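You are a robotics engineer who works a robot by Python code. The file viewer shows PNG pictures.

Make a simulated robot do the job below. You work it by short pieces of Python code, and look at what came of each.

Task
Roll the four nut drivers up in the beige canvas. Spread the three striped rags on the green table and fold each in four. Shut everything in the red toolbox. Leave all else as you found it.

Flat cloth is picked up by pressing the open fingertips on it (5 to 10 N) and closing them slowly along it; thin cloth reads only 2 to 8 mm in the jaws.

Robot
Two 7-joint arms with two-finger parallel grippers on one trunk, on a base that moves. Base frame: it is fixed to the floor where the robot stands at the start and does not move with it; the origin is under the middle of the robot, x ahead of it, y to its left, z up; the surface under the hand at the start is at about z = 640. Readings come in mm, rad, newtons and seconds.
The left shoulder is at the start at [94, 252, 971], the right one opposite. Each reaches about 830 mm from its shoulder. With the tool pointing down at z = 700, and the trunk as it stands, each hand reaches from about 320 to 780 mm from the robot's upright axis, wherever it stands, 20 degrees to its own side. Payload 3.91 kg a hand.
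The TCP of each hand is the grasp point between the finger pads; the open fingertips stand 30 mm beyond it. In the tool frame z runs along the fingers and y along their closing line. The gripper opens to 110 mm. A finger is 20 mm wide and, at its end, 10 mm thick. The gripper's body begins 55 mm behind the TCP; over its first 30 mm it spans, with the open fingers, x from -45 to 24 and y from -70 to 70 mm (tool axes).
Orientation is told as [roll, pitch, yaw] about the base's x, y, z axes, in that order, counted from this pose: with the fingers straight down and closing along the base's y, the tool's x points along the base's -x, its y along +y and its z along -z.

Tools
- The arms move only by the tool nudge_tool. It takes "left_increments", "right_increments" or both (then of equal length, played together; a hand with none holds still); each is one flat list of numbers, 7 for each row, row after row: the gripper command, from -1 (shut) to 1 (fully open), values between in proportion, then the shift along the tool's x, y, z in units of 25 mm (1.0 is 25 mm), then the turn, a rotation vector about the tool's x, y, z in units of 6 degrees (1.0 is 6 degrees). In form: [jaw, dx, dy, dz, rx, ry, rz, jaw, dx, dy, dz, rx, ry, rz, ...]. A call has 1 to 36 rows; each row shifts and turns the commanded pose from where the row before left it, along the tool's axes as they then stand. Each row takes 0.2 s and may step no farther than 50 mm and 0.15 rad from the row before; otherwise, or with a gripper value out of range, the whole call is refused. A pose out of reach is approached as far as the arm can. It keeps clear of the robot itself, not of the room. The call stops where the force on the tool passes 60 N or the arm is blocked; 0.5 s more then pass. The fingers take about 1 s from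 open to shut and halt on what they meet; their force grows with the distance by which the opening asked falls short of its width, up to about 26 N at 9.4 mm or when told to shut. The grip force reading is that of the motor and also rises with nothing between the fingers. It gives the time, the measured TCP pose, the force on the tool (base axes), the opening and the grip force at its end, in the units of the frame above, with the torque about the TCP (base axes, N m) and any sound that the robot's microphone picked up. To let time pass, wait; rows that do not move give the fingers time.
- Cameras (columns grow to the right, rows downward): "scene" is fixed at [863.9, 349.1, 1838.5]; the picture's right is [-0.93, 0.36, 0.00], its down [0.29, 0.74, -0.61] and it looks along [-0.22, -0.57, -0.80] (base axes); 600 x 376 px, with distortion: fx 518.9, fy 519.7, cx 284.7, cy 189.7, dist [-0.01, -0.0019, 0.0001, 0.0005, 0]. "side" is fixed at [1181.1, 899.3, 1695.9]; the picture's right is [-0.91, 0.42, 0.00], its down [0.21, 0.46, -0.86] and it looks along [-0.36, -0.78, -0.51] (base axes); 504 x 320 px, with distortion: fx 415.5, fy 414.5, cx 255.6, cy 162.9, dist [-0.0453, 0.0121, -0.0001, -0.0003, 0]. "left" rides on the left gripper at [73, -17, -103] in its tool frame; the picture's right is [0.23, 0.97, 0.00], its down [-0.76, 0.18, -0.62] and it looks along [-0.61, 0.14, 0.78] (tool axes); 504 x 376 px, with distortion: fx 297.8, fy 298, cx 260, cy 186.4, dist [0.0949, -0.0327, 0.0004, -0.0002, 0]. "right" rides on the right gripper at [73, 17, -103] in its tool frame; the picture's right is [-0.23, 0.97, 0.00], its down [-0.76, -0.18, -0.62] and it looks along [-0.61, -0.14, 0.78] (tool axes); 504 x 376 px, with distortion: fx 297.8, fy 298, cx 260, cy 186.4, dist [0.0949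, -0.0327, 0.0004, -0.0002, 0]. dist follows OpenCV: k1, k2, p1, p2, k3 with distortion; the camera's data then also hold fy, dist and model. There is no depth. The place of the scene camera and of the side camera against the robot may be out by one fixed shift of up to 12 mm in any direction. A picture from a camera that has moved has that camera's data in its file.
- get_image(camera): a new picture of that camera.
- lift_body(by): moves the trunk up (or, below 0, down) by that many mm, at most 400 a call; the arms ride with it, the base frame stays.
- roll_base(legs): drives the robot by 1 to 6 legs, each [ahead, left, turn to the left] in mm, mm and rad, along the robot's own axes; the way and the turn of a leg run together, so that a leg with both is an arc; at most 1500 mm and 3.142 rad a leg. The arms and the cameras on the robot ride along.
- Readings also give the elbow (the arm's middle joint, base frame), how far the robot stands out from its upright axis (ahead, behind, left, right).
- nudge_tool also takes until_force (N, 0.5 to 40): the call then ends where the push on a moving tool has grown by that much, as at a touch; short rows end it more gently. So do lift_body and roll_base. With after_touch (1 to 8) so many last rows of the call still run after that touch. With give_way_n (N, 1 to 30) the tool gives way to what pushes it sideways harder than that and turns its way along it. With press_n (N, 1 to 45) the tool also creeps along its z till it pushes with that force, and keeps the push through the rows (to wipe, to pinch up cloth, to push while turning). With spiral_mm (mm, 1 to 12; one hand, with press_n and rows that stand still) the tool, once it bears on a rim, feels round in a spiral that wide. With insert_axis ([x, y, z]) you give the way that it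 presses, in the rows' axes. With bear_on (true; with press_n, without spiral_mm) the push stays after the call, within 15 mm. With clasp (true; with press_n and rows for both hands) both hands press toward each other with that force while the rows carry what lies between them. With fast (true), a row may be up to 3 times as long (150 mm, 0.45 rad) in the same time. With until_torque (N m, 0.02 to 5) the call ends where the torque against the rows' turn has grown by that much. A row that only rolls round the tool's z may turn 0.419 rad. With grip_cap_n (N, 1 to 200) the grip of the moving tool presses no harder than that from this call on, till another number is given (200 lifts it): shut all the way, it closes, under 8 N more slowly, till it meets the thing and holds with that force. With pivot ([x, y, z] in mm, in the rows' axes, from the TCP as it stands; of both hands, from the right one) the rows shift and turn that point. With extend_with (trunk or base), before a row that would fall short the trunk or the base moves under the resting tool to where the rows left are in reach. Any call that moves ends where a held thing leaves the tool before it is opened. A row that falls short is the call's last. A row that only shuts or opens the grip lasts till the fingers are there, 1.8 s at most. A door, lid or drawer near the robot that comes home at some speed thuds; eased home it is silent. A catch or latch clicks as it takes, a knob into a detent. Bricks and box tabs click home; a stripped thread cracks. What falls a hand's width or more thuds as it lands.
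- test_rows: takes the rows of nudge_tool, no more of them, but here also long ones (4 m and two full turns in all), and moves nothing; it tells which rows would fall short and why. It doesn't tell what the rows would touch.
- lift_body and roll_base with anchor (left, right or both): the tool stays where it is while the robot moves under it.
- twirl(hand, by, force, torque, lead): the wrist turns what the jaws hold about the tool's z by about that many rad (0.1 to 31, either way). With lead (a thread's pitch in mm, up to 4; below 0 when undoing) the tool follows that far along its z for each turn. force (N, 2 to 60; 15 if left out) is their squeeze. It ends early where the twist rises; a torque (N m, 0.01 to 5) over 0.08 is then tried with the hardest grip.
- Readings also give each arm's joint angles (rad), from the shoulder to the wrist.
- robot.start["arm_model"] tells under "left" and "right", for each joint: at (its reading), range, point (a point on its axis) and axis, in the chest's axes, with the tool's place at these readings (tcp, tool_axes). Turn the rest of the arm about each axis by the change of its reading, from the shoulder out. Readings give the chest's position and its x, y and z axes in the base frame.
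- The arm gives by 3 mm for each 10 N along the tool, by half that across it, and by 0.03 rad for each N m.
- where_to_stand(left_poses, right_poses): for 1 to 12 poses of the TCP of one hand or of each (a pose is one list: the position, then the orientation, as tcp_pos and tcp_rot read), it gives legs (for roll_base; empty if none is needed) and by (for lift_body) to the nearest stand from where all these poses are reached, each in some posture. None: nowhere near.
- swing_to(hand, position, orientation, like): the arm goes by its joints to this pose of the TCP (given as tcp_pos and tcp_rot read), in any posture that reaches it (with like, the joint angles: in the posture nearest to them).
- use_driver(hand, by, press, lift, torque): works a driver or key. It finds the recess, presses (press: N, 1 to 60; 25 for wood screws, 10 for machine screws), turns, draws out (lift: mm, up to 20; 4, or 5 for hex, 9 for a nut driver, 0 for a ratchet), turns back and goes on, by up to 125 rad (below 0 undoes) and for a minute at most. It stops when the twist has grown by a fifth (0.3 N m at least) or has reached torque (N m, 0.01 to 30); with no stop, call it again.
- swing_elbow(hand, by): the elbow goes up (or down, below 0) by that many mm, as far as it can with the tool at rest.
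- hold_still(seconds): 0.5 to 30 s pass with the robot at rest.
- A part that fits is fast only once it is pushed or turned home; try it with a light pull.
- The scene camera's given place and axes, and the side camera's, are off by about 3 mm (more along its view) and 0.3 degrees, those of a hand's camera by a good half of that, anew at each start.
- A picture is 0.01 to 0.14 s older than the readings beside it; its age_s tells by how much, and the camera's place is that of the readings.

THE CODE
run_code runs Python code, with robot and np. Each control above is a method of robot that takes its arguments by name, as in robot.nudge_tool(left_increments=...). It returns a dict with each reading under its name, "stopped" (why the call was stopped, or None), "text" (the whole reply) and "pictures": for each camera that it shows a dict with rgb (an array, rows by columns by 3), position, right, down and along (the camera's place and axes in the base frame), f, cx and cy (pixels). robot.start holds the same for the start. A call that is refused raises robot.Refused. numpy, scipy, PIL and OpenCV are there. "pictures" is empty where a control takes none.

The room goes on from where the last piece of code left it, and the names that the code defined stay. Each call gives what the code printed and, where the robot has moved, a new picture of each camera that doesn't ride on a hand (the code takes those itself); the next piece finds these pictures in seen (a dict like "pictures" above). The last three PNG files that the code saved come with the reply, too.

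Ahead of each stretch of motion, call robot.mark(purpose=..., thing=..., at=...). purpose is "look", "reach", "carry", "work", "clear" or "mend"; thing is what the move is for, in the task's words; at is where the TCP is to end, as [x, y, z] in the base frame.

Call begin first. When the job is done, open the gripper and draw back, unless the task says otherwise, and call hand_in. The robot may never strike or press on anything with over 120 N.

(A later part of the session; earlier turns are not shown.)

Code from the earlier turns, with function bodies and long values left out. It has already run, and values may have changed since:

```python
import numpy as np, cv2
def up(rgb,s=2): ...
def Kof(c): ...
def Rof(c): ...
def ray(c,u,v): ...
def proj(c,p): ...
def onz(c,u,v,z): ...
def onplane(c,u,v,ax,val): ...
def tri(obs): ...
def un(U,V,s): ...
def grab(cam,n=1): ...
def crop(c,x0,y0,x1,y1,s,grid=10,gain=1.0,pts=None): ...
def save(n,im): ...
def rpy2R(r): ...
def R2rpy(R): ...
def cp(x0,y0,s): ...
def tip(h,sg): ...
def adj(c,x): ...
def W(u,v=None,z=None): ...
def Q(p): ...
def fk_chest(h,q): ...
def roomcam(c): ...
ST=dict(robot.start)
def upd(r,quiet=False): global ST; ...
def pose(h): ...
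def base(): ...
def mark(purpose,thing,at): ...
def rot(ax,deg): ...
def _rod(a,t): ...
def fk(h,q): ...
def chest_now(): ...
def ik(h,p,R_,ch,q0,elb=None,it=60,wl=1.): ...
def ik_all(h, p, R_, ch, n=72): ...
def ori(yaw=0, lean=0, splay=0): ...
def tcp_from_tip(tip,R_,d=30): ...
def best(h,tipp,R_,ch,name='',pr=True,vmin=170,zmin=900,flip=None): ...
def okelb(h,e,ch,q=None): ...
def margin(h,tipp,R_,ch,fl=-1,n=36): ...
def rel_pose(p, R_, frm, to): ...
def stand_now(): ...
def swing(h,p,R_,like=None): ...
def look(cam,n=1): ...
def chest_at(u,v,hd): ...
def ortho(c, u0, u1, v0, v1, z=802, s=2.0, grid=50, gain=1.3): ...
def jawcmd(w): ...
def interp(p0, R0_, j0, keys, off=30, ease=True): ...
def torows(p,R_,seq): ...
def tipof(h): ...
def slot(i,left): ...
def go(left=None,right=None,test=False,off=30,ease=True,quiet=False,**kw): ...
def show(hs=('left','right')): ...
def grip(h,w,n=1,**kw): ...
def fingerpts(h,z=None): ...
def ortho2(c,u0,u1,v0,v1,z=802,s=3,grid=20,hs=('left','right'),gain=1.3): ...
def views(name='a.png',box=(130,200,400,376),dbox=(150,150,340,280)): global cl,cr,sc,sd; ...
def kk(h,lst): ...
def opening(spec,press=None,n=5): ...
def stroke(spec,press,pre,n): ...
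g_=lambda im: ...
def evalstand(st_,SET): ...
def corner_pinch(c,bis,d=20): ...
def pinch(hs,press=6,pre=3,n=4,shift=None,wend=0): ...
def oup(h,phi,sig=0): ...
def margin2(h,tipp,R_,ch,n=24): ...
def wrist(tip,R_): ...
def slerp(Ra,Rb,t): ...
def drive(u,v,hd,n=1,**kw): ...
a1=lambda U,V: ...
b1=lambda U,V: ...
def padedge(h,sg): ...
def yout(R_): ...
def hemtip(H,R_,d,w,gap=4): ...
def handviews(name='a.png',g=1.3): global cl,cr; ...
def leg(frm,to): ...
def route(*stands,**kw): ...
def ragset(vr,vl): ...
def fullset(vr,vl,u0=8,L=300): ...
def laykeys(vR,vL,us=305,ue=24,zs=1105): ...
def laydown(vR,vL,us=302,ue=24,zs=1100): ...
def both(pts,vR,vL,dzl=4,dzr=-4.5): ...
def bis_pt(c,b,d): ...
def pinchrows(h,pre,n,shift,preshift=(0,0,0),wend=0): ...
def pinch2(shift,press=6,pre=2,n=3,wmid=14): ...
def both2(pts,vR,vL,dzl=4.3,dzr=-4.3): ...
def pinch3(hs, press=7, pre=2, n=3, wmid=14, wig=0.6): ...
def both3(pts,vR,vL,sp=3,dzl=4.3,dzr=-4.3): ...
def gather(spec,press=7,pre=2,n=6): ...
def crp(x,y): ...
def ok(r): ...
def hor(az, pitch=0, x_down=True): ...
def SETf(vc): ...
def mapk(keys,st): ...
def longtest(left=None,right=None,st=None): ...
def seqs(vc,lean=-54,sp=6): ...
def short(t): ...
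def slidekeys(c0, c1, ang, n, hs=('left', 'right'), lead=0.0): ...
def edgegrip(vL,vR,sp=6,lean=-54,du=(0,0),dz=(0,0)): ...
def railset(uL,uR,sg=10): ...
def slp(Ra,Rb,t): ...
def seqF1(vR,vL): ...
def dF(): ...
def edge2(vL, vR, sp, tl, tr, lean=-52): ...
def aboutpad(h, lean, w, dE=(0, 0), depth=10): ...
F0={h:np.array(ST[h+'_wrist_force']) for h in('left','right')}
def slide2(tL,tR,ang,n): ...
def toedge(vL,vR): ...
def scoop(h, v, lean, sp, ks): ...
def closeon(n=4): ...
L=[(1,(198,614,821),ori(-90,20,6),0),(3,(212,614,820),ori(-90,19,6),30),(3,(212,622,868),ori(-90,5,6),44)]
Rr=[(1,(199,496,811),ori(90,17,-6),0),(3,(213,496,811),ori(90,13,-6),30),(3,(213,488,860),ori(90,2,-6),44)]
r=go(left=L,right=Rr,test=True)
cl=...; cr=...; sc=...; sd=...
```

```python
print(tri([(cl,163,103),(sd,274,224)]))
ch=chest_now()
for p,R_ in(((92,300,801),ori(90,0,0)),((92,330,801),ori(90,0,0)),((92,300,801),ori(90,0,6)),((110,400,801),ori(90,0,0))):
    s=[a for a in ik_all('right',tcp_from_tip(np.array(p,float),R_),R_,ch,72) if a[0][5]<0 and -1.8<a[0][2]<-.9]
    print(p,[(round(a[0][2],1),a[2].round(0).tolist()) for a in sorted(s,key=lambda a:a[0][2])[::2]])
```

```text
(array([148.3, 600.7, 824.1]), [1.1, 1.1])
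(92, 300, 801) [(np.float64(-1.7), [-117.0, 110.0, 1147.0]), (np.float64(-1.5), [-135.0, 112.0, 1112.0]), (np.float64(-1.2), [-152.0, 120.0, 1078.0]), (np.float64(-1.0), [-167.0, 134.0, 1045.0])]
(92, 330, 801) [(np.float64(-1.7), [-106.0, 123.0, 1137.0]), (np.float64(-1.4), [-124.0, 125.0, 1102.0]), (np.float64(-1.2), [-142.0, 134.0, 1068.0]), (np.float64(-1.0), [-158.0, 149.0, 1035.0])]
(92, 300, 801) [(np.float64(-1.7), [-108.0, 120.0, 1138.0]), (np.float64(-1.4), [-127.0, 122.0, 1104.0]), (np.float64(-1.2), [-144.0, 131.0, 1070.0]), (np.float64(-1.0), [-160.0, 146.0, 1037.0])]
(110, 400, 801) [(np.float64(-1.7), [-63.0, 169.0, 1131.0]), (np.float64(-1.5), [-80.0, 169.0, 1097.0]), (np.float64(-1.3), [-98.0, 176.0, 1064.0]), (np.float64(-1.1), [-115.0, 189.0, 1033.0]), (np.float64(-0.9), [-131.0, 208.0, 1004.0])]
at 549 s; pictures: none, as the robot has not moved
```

```python
mark('reach','orange striped rag',(168,556,836))
L=[(3,(210,675,905),ori(-90,-12,6),44),(3,(212,712,945),ori(-90,-32,10),42)]
Rr=[(3,(178,530,852),ori(90,0,-1),72),(3,(168,554,803),ori(90,0,0),76)]
r=go(left=L,right=Rr,test=True)
if ok(r):
    go(left=L,right=Rr,quiet=True)
    F0['right']=np.array(ST['right_wrist_force'])
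    grip('right',76,3,press_n=2.0); print(dF())
    t=tipof('right')
    Rr=[(5,(104,488,t[2]),None,None),(9,(91,294,t[2]),None,None)]
    r=go(right=Rr,test=True)
    if ok(r) and dF()['right'][2]>2:
        mark('carry','orange striped rag',(91,294,831))
        go(right=Rr,press_n=2.0)
    sc,sd=look('scene',2),look('side',3)
    save('a.png',np.hstack([ortho2(sc,-10,340,160,440,802,2.4),crop(sd,165,130,275,235,8,gain=1.5)[:840]]))
    save('b.png',crop(sd,255,10,335,85,10,gain=1.4))
```

```text
6 rows: every row is in reach
t 551.7 stopped: None | base [-306.5  616.7] -5.9
  right tip [168.9 553.7 800.1] z [0.0, 0.0, -1.0] F [ 1.8 -3.8  2.6] w 76.2 g 0.0 elb [  -6.  314. 1106.] q [1.4, 0.2, -1.6, 1.2, 1.2, -1.3, -0.5]
  >> stops so far: 1, the hardest at 111 N
{'left': [0.9, 1.4, 0.0], 'right': [-0.8, -0.6, 4.8]}
14 rows: every row is in reach
t 555.1 stopped: None | base [-306.5  616.7] -5.9
  right tip [ 90.8 294.8 799.7] z [0.0, 0.0, -1.0] F [ 2.2 -1.6  1.6] w 75.7 g 0.0 elb [-126.  107. 1135.] q [1.4, 0.9, -1.6, 1.7, 1.2, -1.2, -0.8]
  >> stops so far: 1, the hardest at 111 N
    right None tip [ 90.8 294.8 799.7] miss [-0.2  0.7 -0.4] 0.1
at 555 s; pictures: scene, side, a.png, b.png
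```

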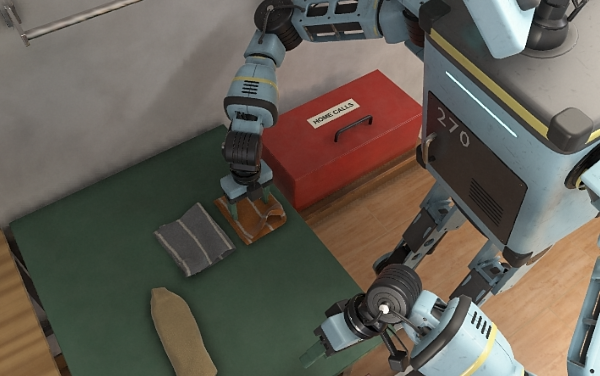

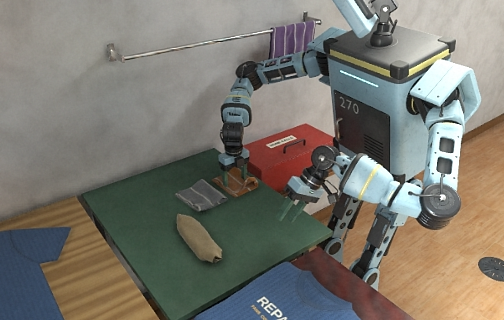

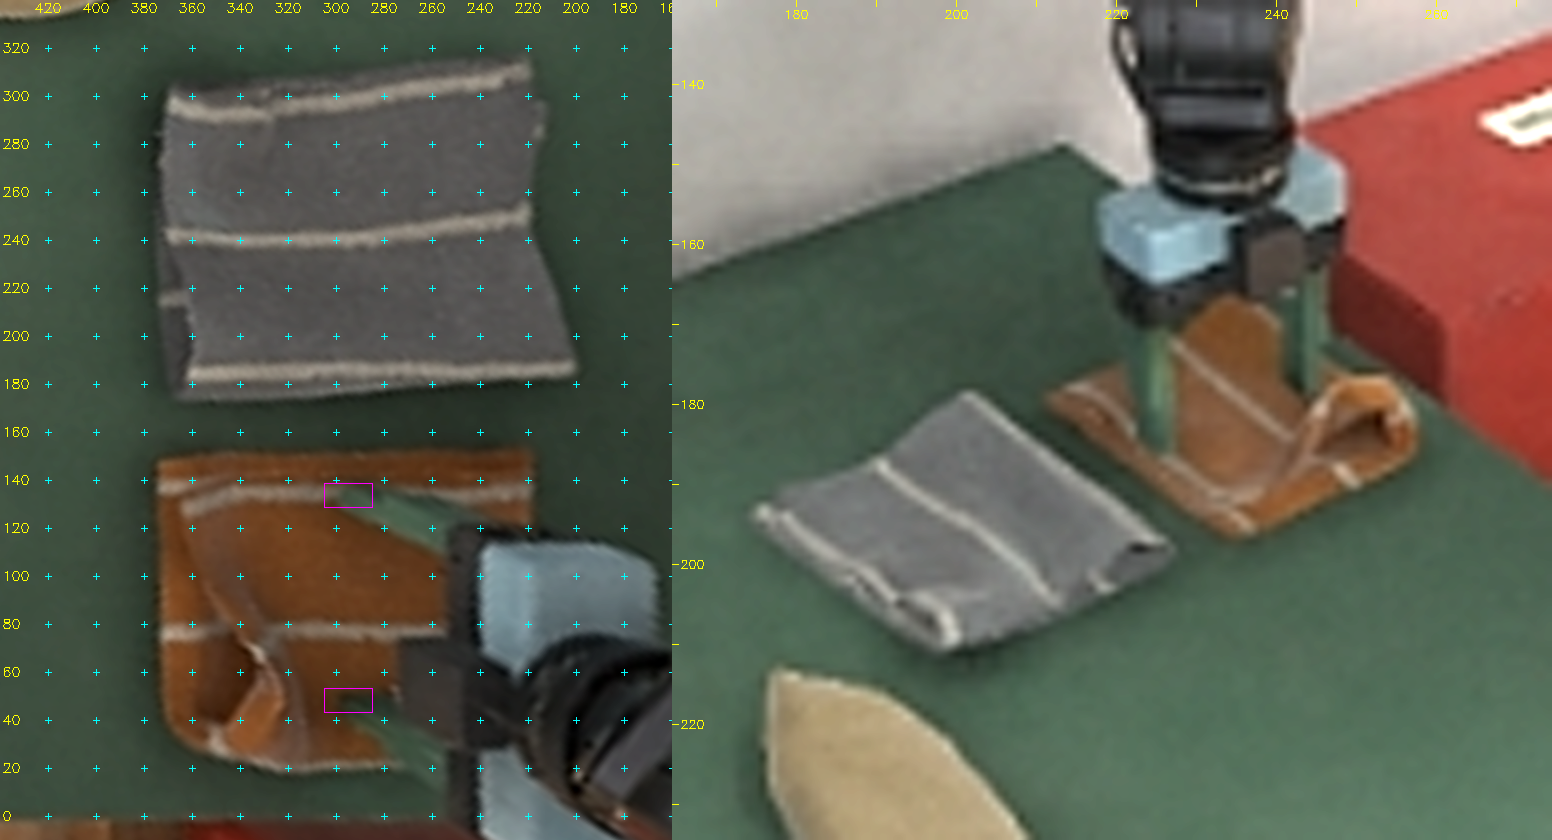

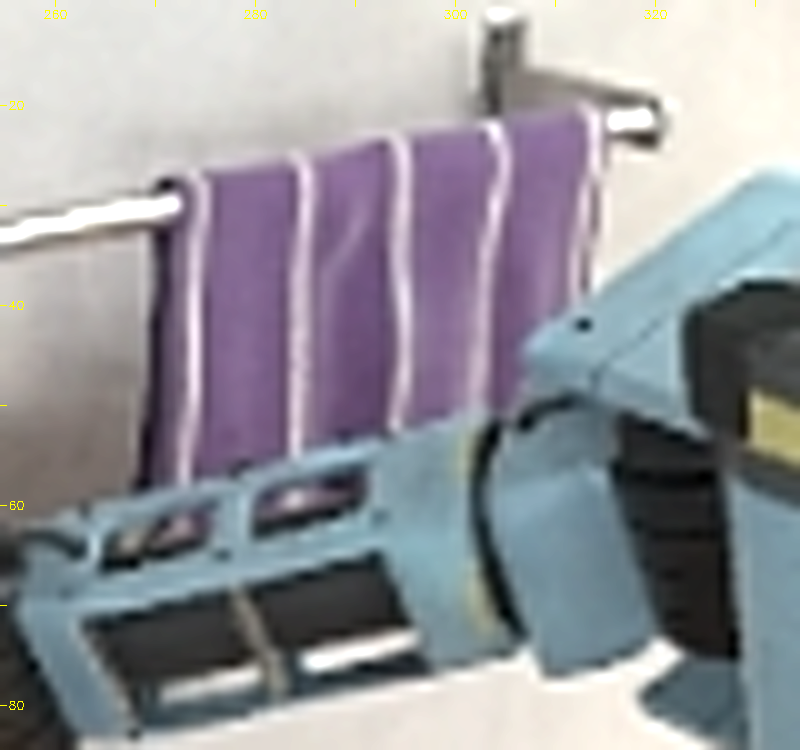

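```python
mark('mend','orange striped rag',(88,358,890))
go(right=[(2,(91,297,840),None,76),(3,(88,356,862),None,76)])
sc,sd,cr=look('scene',2),look('side',3),look('right',2)
save('a.png',np.hstack([ortho2(sc,-10,200,180,420,802,3),crop(sd,200,150,275,213,10,gain=1.5)[:630],crop(cr,120,20,400,272,2.5,gain=1.4,grid=20)]))
```

```text
t 556.7 stopped: None | base [-306.5  616.7] -5.9
  right tip [ 87.8 355.5 860.5] z [0.0, 0.01, -1.0] F [ 2.2 -3.3 -2.4] w 75.7 g 0.1 elb [-103.  120. 1147.] q [1.4, 0.8, -1.6, 1.9, 1.2, -1.4, -0.6]
  >> stops so far: 1, the hardest at 111 N
    right None tip [ 87.8 355.5 860.5] miss [-0.2 -0.5 -1.5] 0.2
at 557 s; pictures: scene, side
```

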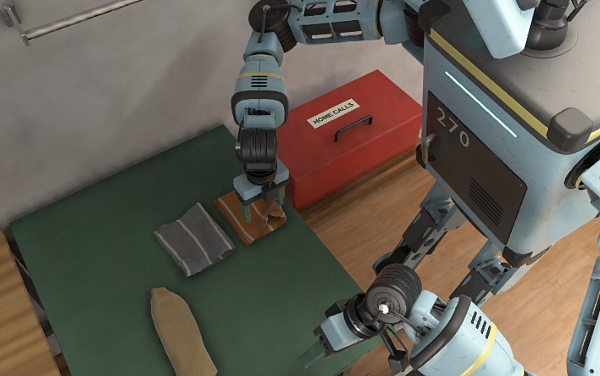

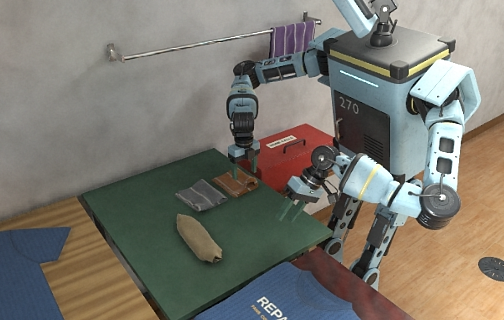

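```python
save('a.png',np.hstack([ortho2(sc,-10,200,200,400,802,3),crop(sd,205,150,270,213,10,gain=1.5)[:630],crop(cr,130,20,400,272,2.5,gain=1.4,grid=20)]))
```

```text
at 557 s; pictures: a.png
```

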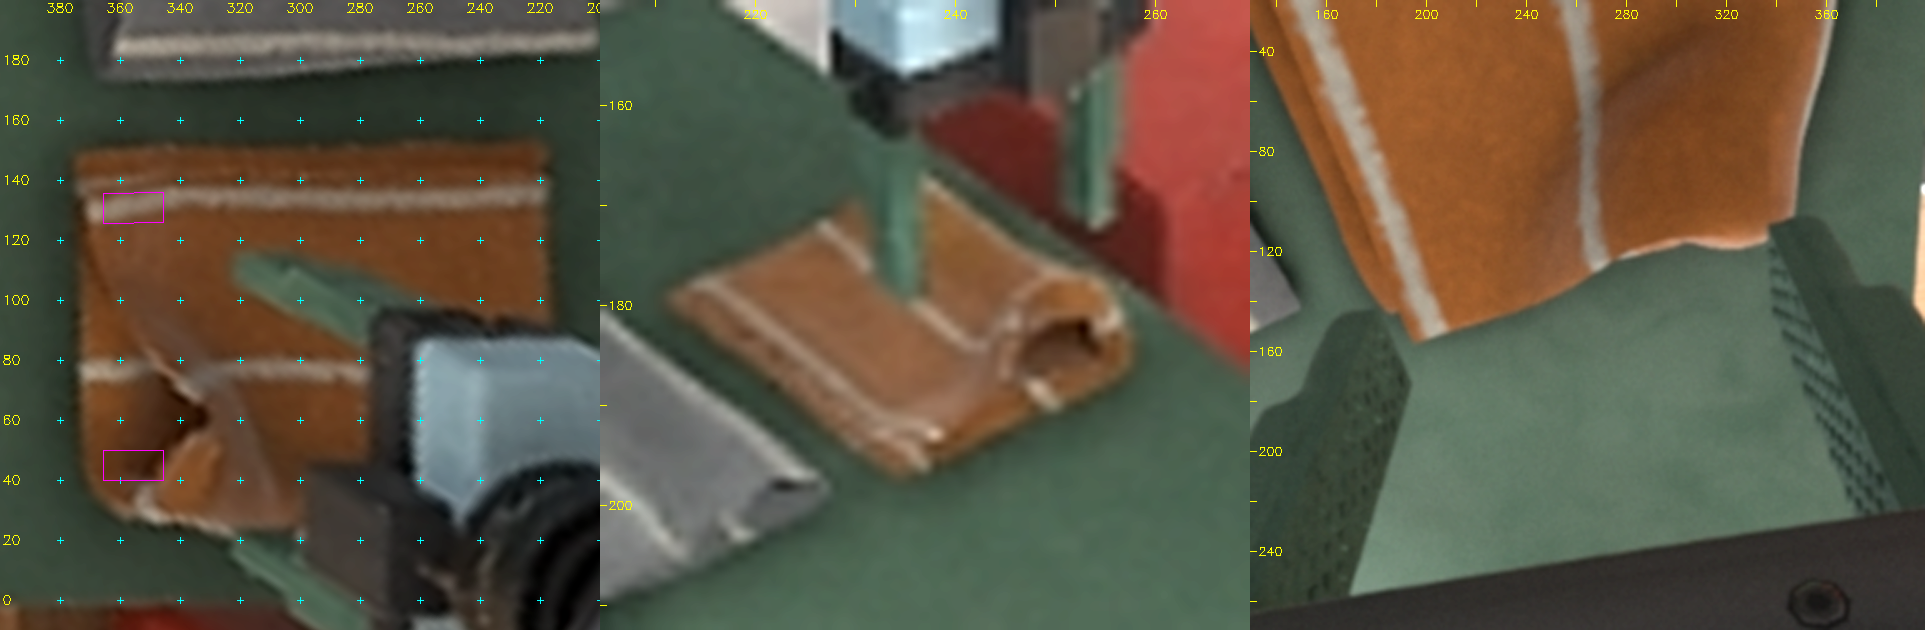

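```python
save('a.png',np.hstack([crop(sc,245,190,295,240,14,gain=1.6),crop(sd,232,168,267,203,20,gain=1.6)]))
for P in[(62,331,802),(52,326,802),(35,310,802),(72,338,802)]:
    x,y=proj(sc,P)[0]; o,d=ray(sc,x,y)
    print(P,[(z,onz(sc,x,y,z).round(0)[:2].tolist(),proj(sd,onz(sc,x,y,z))[0].round(1).tolist()) for z in(820,830,840)])
```

```text
(62, 331, 802) [(820, [68.0, 342.0], [246.5, 182.4]), (830, [72.0, 348.0], [246.7, 181.2]), (840, [75.0, 354.0], [246.9, 180.0])]
(52, 326, 802) [(820, [58.0, 337.0], [247.8, 181.0]), (830, [62.0, 343.0], [248.0, 179.8]), (840, [66.0, 349.0], [248.2, 178.6])]
(35, 310, 802) [(820, [42.0, 321.0], [248.9, 177.8]), (830, [45.0, 327.0], [249.0, 176.6]), (840, [49.0, 333.0], [249.2, 175.4])]
(72, 338, 802) [(820, [78.0, 349.0], [245.5, 184.1]), (830, [81.0, 355.0], [245.7, 182.8]), (840, [85.0, 360.0], [245.9, 181.6])]
at 557 s; pictures: a.png
```

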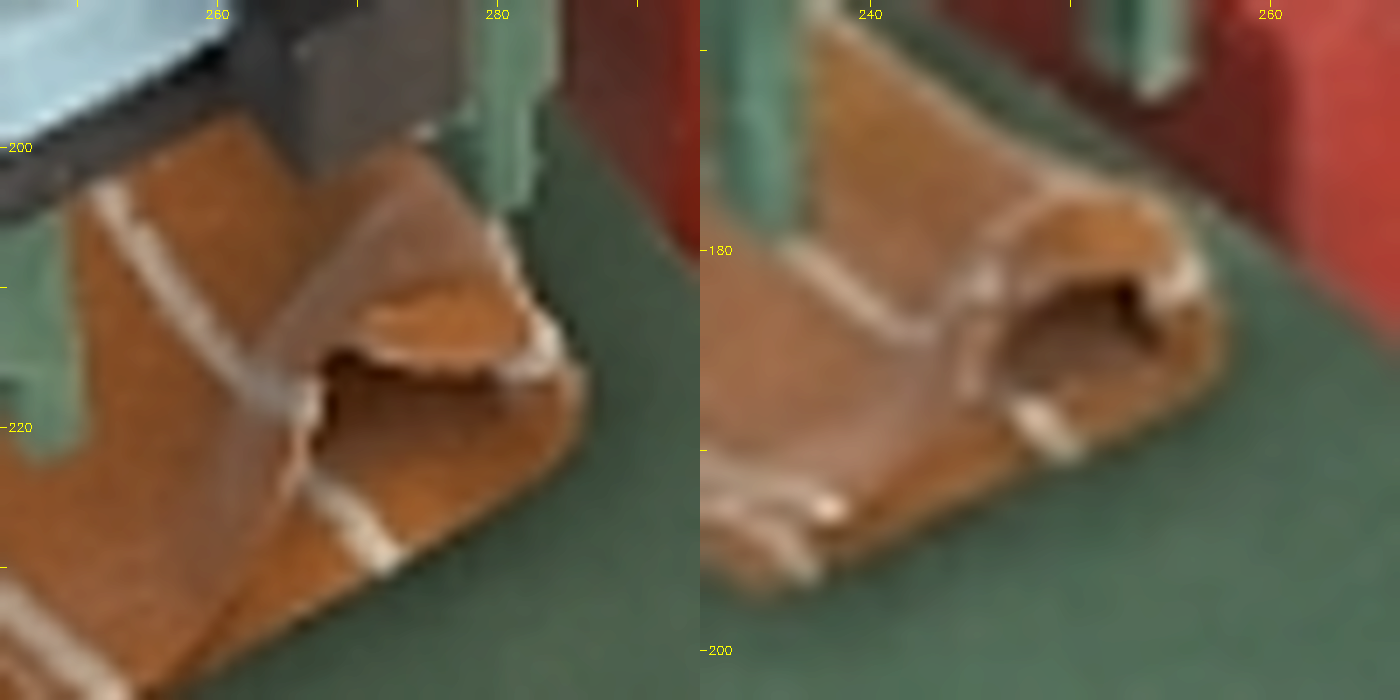

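```python
mark('mend','orange striped rag',(99,356,831))
F0['right']=np.array(ST['right_wrist_force'])
go(right=[(2,(99,341,842),None,60),(2,(99,346,822),None,60),(3,(99,356,800.5),None,60)]); print(dF()['right'])
sc,sd=look('scene',2),look('side',3)
A=np.hstack([crop(sc,205,175,295,250,8,gain=1.6),crop(sd,205,152,270,202,12,gain=1.6)])
go(right=[(3,(99,362,850),None,60)],quiet=True)
sc,sd=look('scene',2),look('side',3)
save('a.png',np.vstack([A,np.hstack([crop(sc,205,175,295,250,8,gain=1.6),crop(sd,205,152,270,202,12,gain=1.6)])]))
```

```text
t 558.3 stopped: None | base [-306.5  616.7] -5.9
  right tip [ 98.7 355.5 800.9] z [0.0, 0.0, -1.0] F [ 2.1 -3.9 -0.2] w 59.8 g 0.6 elb [ -96.  137. 1123.] q [1.4, 0.8, -1.6, 1.7, 1.2, -1.3, -0.6]
  >> stops so far: 1, the hardest at 111 N
    right None tip [ 98.7 355.5 800.9] miss [-0.3 -0.5  0.4] 0.1
[-0.1, -0.6, 2.2]
at 559 s; pictures: scene, side, a.png
```

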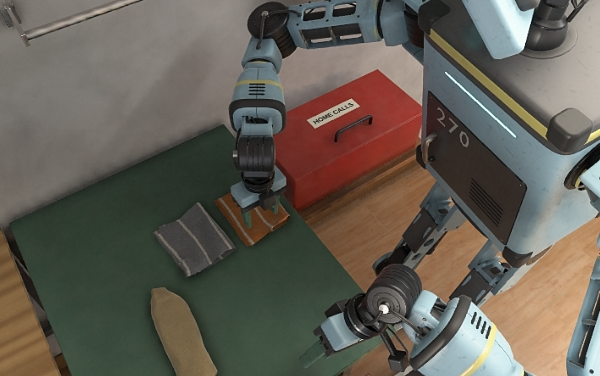

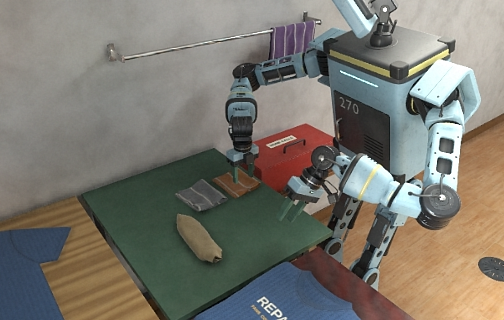

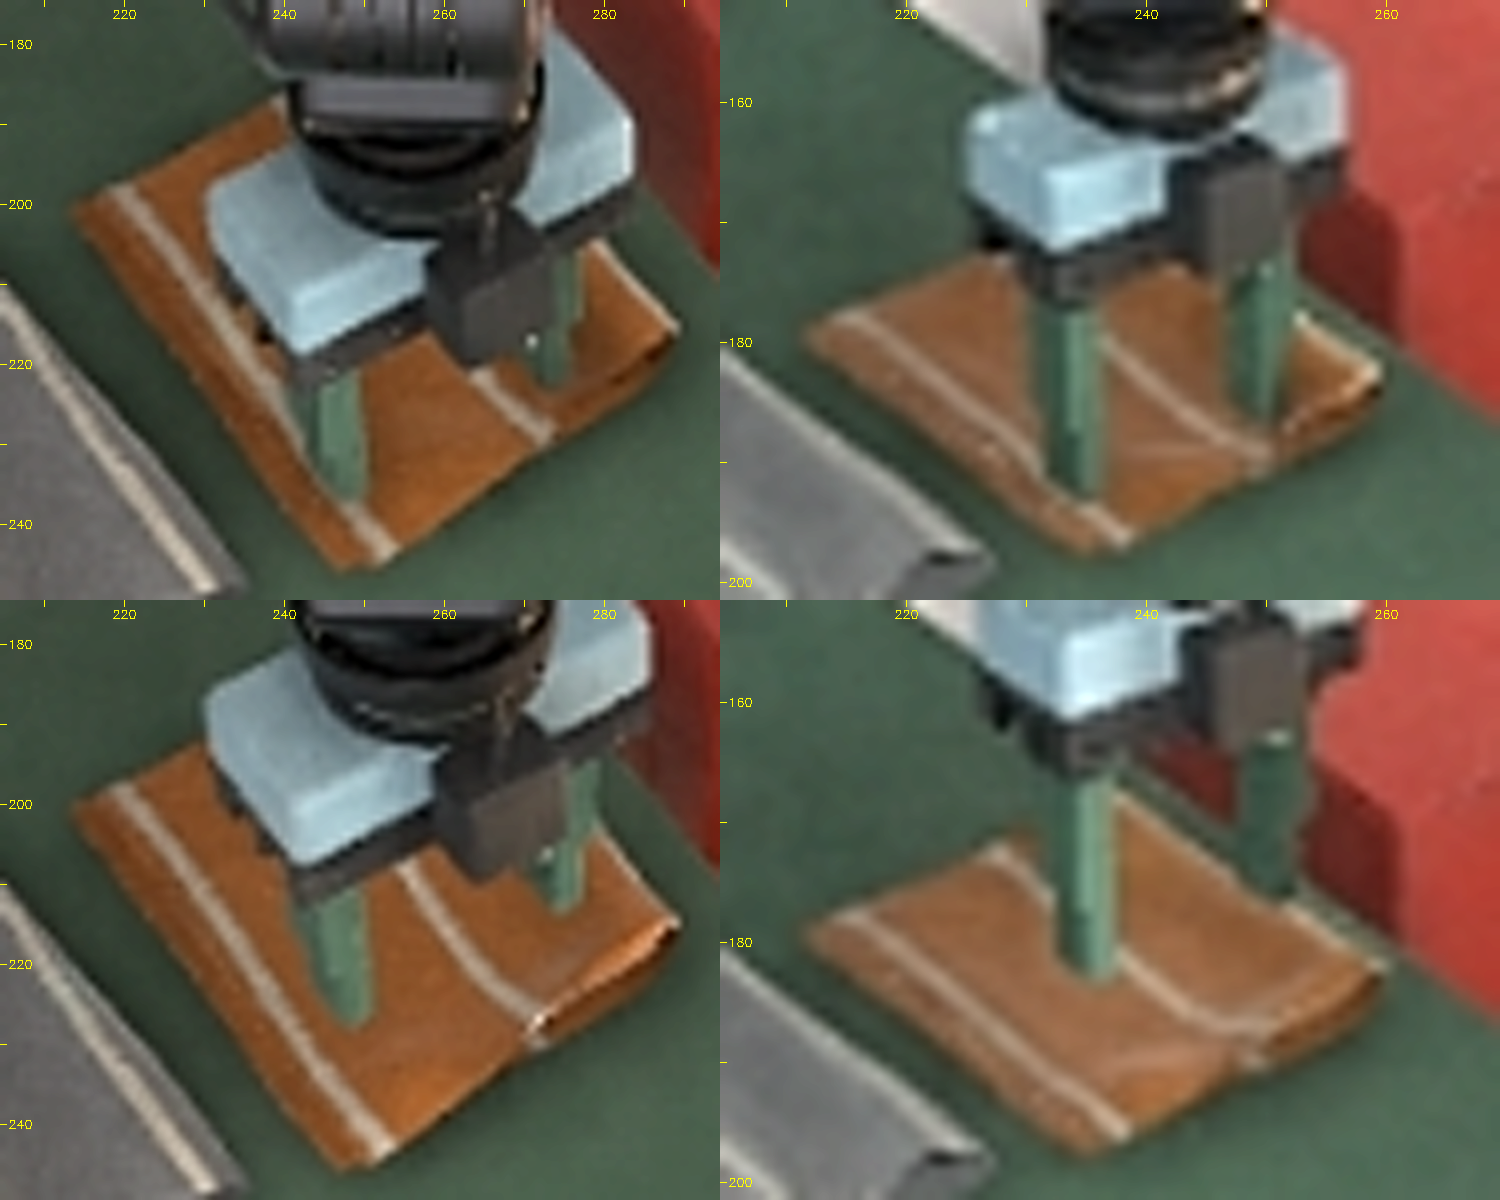

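```python
def railset(uL,uR,sg=3):
    S=[]
    for h,u,s in(('left',uL,-sg),('right',uR,sg)):
        S+=[(h,(u,190,1090),oup(h,68,s)),(h,(u,98,1140),oup(h,82,s)),(h,(u,90,1195),oup(h,82,s)),(h,(u,215,1212),oup(h,34,s))]
    return S
res=[]
for bu in(-370,-420,-470,-520,-570,-620):
  for bv in(600,630,660,690,720):
    for hd in(-70,-80,-85,-90):
        ch=chest_at(bu,bv,hd)
        m=[margin2(h,np.array(p,float),R_,ch)[1] for h,p,R_ in railset(-260,-480)]
        res.append((round(float(min(m)),2),(bu,bv,hd),np.round(m,2).tolist()))
for x in sorted(res,key=lambda a:-a[0])[:14]: print(x)
save('a.png',np.asarray(sd['rgb']).repeat(3,0).repeat(3,1))
```

```text
(0.25, (-620, 600, -70), [0.5, 0.25, 0.41, 0.26, 0.44, 0.38, 0.44, 0.42])
(0.24, (-370, 690, -90), [0.53, 0.24, 0.43, 0.28, 0.53, 0.25, 0.43, 0.27])
(0.23, (-470, 660, -80), [0.5, 0.25, 0.43, 0.23, 0.53, 0.37, 0.51, 0.25])
(0.22, (-520, 660, -80), [0.54, 0.26, 0.41, 0.22, 0.49, 0.33, 0.44, 0.38])
(0.2, (-570, 600, -70), [0.49, 0.3, 0.45, 0.2, 0.48, 0.43, 0.5, 0.33])
(0.19, (-420, 660, -85), [0.51, 0.32, 0.47, 0.19, 0.52, 0.37, 0.5, 0.2])
(0.18, (-370, 660, -90), [0.51, 0.36, 0.49, 0.19, 0.52, 0.36, 0.5, 0.18])
(0.18, (-520, 600, -70), [0.53, 0.33, 0.41, 0.18, 0.51, 0.45, 0.54, 0.18])
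(0.16, (-470, 660, -85), [0.55, 0.32, 0.46, 0.16, 0.48, 0.34, 0.44, 0.31])
(0.15, (-520, 660, -85), [0.56, 0.33, 0.44, 0.15, 0.47, 0.19, 0.33, 0.44])
(0.15, (-570, 630, -80), [0.56, 0.33, 0.44, 0.15, 0.45, 0.28, 0.38, 0.48])
(0.14, (-420, 660, -80), [0.51, 0.21, 0.37, 0.26, 0.56, 0.38, 0.51, 0.14])
(0.14, (-470, 630, -80), [0.49, 0.36, 0.47, 0.14, 0.5, 0.42, 0.5, 0.19])
(0.13, (-420, 660, -90), [0.55, 0.36, 0.49, 0.13, 0.49, 0.33, 0.43, 0.27])
at 559 s; pictures: a.png
```

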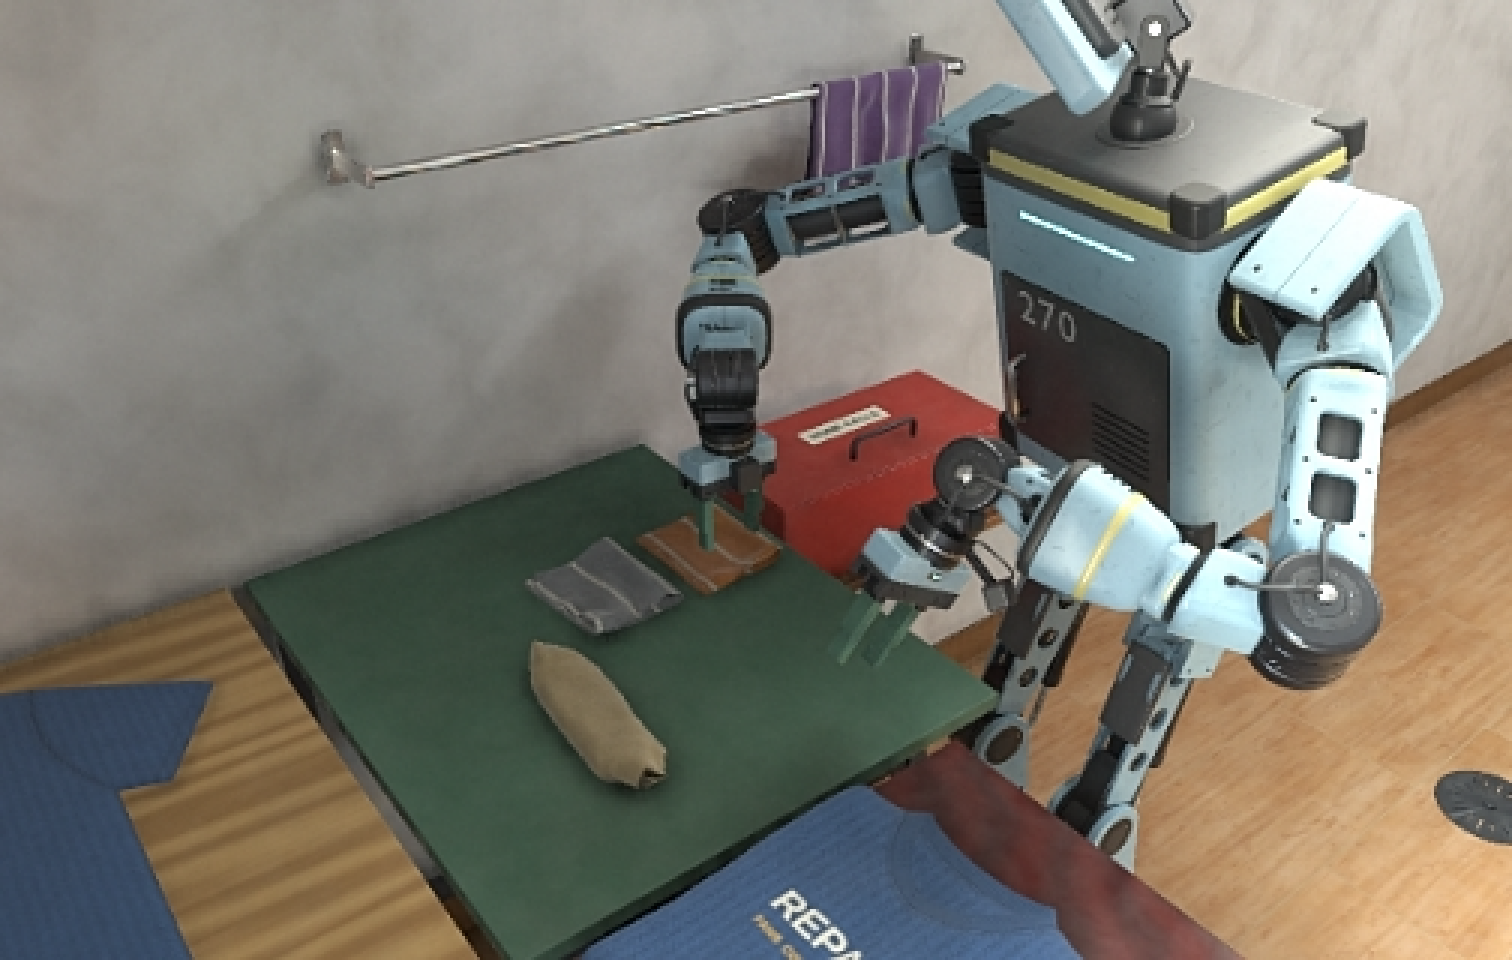

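```python
STR=(-370,668,-90)
preL=rel_pose(np.array([-260,195,1108.]),oup('left',58,-5),stand_now(),STR); preR=rel_pose(np.array([-480,195,1108.]),oup('right',58,5),stand_now(),STR)
print(preL[0],wrist(*preL),preR[0],wrist(*preR))
t=tipof('right'); tl=tipof('left'); Rl=pose('left')[1]
Rr=[(9,(225,450,985),ori(90,-66,-8),50),(11,preR[0],preR[1],32)]
L=[(9,(262,735,1035),ori(-90,-88,12),38),(11,preL[0],preL[1],32)]
r=go(left=L,right=Rr,test=True)
if ok(r):
    mark('reach','purple striped rag',(-370,210,1083))
    go(left=L,right=Rr)
```

```text
[ 175.3  677.9 1108. ] [ 61.7 708.8 922.1] [ 152.9  459.  1108. ] [ 35.4 451.8 922.1]
20 rows: every row is in reach
t 564.0 stopped: None | base [-306.5  616.7] -5.9
  left tip [ 176.1  677.7 1108.3] z [0.52, -0.14, 0.84] F [-0.5 -1.5  0.7] w 31.7 g 0.0 elb [-61. 983. 991.] q [0.8, 0.5, -1.3, 1.7, -2.0, -1.4, 0.5]
  right tip [ 154.6  460.1 1107.5] z [0.54, 0.04, 0.84] F [ 0.2 -0.6 -0.5] w 33.8 g 0.0 elb [-101.  200. 1036.] q [1.1, 0.5, -1.6, 1.7, -1.8, -1.6, 0.4]
  >> stops so far: 1, the hardest at 111 N
    left None tip [ 176.1  677.7 1108.3] miss [ 0.8 -0.2  0.3] 0.3
    right None tip [ 154.6  460.1 1107.5] miss [ 1.6  0.9 -0.5] 0.5
at 564 s; pictures: scene, side
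```

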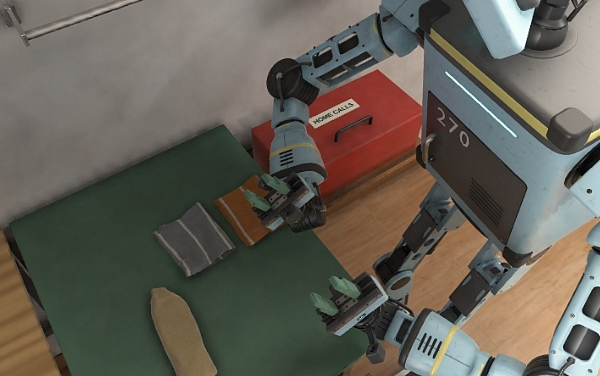

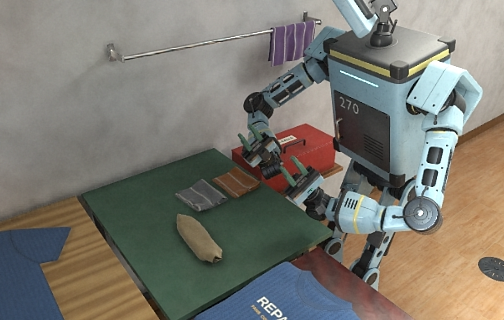

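```python
drive(*STR)
cl0,cr0=look('left',2),look('right',2)
L=[(4,(-259,140,1116),oup('left',74,-3),32)]; Rr=[(4,(-481,140,1116),oup('right',74,3),32)]
r=go(left=L,right=Rr,test=True)
if ok(r):
    go(left=L,right=Rr)
cl,cr,sd=look('left',2),look('right',2),look('side',3)
save('a.png',np.vstack([np.hstack([crop(cl0,60,0,460,260,2,gain=1.3,grid=20),crop(cr0,60,0,460,260,2,gain=1.3,grid=20)]),np.hstack([crop(cl,60,0,460,260,2,gain=1.3,grid=20),crop(cr,60,0,460,260,2,gain=1.3,grid=20)])]))
save('b.png',crop(sd,255,10,335,95,10,gain=1.4))
```

```text
t 568.1 stopped: None | base [-365.   674.6] -91.4
  left tip [-271.9  197.1 1107.9] z [-0.1, -0.53, 0.84] F [-1.9  0.4  0.8] w 31.7 g 0.0 elb [ 12. 458. 991.] q [0.8, 0.5, -1.3, 1.7, -2.0, -1.4, 0.5]
  right tip [-490.7  200.4 1107. ] z [0.09, -0.53, 0.84] F [-0.5  0.1 -0.5] w 33.8 g 0.0 elb [-772.  434. 1036.] q [1.1, 0.5, -1.6, 1.7, -1.8, -1.6, 0.4]
  >> stops so far: 1, the hardest at 111 N
4 rows: every row is in reach
t 569.4 stopped: None | base [-365.   674.7] -91.4
  left tip [-258.9  140.1 1116.3] z [-0.05, -0.28, 0.96] F [-1.6  0.1  1. ] w 31.7 g 0.0 elb [ -46.  410. 1009.] q [1.0, 0.3, -1.3, 1.2, -2.1, -1.6, 0.8]
  right tip [-481.1  140.4 1116. ] z [0.06, -0.27, 0.96] F [-0.1  0.3 -0.1] w 33.8 g 0.0 elb [-693.  393. 1041.] q [1.2, 0.3, -1.6, 1.1, -1.9, -1.8, 0.7]
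  >> stops so far: 1, the hardest at 111 N
    left None tip [-258.9  140.1 1116.3] miss [0.1 0.1 0.3] 0.1
    right None tip [-481.1  140.4 1116. ] miss [-0.2  0.4 -0. ] 0.3
at 569 s; pictures: scene, side, a.png, b.png
```

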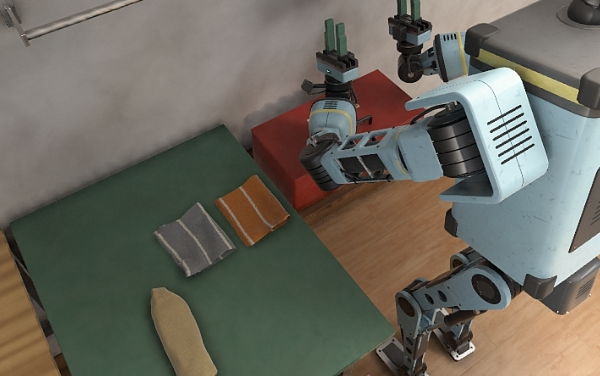

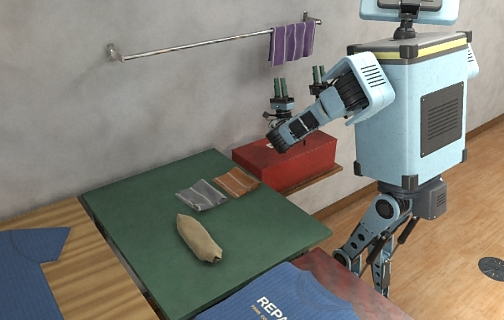

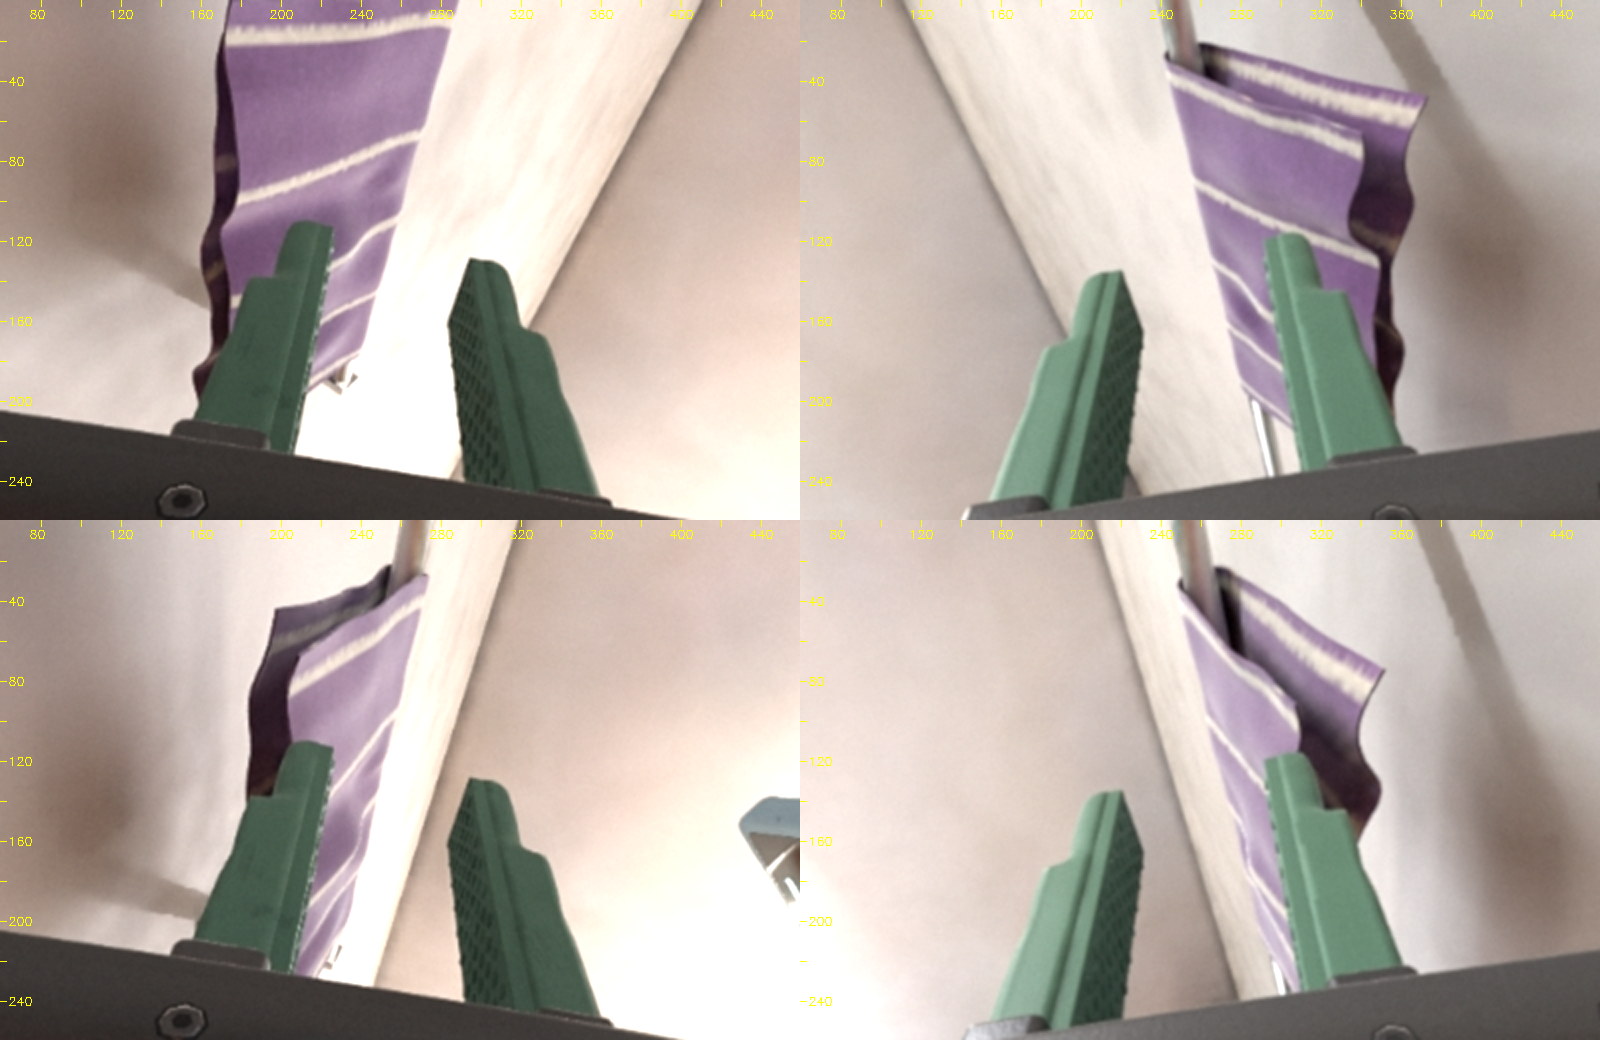

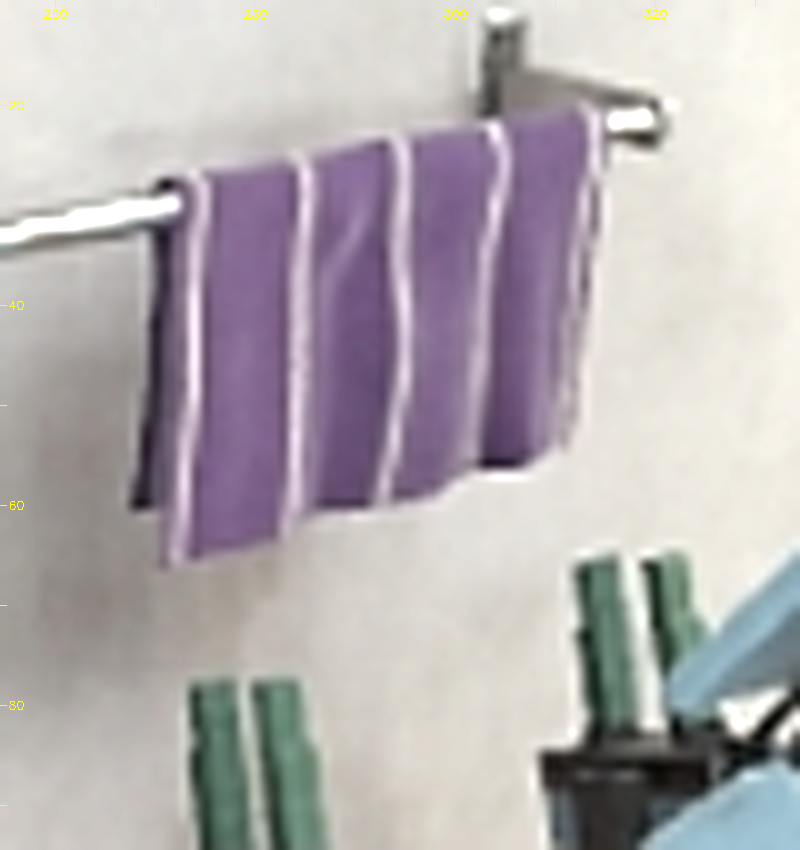

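```python
LF=tri([(sd,270.6,66.3),(cl,209,67)]); LB=tri([(sd,267.5,60.5),(cl,197,44)])
RF=tri([(cr0,339.5,64),(cr,307,90)]); RF2=tri([(sd,311.3,54.5),(cr,307,90)]); RB=tri([(cr0,372.5,47.5),(cr,352,74)])
print(LF,LB,RF,RF2,RB,sep='\n')
print('LF',[onz(cl,x,y,LF[0][2]).round(0)[:2].tolist() for x,y in[(209,67),(204,80),(203,95),(205,108)]])
print('LB',[onz(cl,x,y,LB[0][2]).round(0)[:2].tolist() for x,y in[(197,44),(194,60),(187,80),(184,100),(185,120)]])
print('RF',[onz(cr0,x,y,RF[0][2]).round(0)[:2].tolist() for x,y in[(339.5,64),(341,80),(338,95),(333,108),(338,120),(349,132)]])
print('RB',[onz(cr,x,y,RB[0][2]).round(0)[:2].tolist() for x,y in[(352,74),(343,90),(338,105),(341,118),(349,132)]])
```

```text
(array([-247.5,   94.5, 1151.8]), [1.3, 1.3])
(array([-245.1,   76.6, 1173.1]), [1.6, 1.6])
(array([-473.5,   96.7, 1159.3]), [0.1, 0.1])
(array([-475.8,   98.3, 1161.7]), [3.5, 3.5])
(array([-475.2,   68.7, 1154.4]), [0.2, 0.2])
LF [[-249.0, 95.0], [-257.0, 93.0], [-267.0, 93.0], [-275.0, 96.0]]
LB [[-246.0, 78.0], [-257.0, 76.0], [-271.0, 72.0], [-287.0, 71.0], [-303.0, 73.0]]
RF [[-473.0, 97.0], [-461.0, 96.0], [-450.0, 99.0], [-441.0, 105.0], [-427.0, 100.0], [-408.0, 87.0]]
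RB [[-475.0, 69.0], [-467.0, 75.0], [-458.0, 79.0], [-448.0, 77.0], [-435.0, 72.0]]
at 569 s; pictures: none, as the robot has not moved
```

```python
RL,RR=oup('left',83,-2),oup('right',83,2)
HL,HR=(-260,93,1152),(-463,96,1159.5)
L=[(4,hemtip(HL,RL,-8,24,5),RL,24)]; Rr=[(4,hemtip(HR,RR,-8,24,5),RR,24)]
print(L[0][1],Rr[0][1])
r=go(left=L+[(2,hemtip(HL,RL,32,24,5),RL,24)],right=Rr+[(2,hemtip(HR,RR,32,24,5),RR,24)],test=True)
if ok(r):
    mark('reach','purple striped rag',(-361,104,1120))
    go(left=L,right=Rr)
    cl,cr=look('left',2),look('right',2)
    save('a.png',np.hstack([crop(cl,130,40,370,240,3.2,gain=1.3),crop(cr,150,40,390,240,3.2,gain=1.3)]))
```

```text
[-259.7  100.9 1144.9] [-463.3  103.9 1152.4]
6 rows: every row is in reach
t 570.7 stopped: None | base [-365.1  674.7] -91.4
  left tip [-260.6  101.  1144.8] z [-0.04, -0.12, 0.99] F [-1.1 -0.8  0.9] w 23.7 g 0.1 elb [-104.  373. 1041.] q [1.1, 0.1, -1.2, 0.8, -2.1, -1.8, 1.0]
  right tip [-464.   103.4 1152.7] z [0.03, -0.12, 0.99] F [-0.1  0.4 -0.2] w 24.2 g 0.1 elb [-617.  369. 1064.] q [1.2, 0.1, -1.5, 0.7, -1.9, -1.9, 0.9]
  >> stops so far: 1, the hardest at 111 N
    left None tip [-260.6  101.  1144.8] miss [-0.8  0.1 -0.2] 0.3
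    right None tip [-464.   103.4 1152.7] miss [-0.5 -0.6  0.2] 0.4
at 571 s; pictures: scene, side, a.png
```

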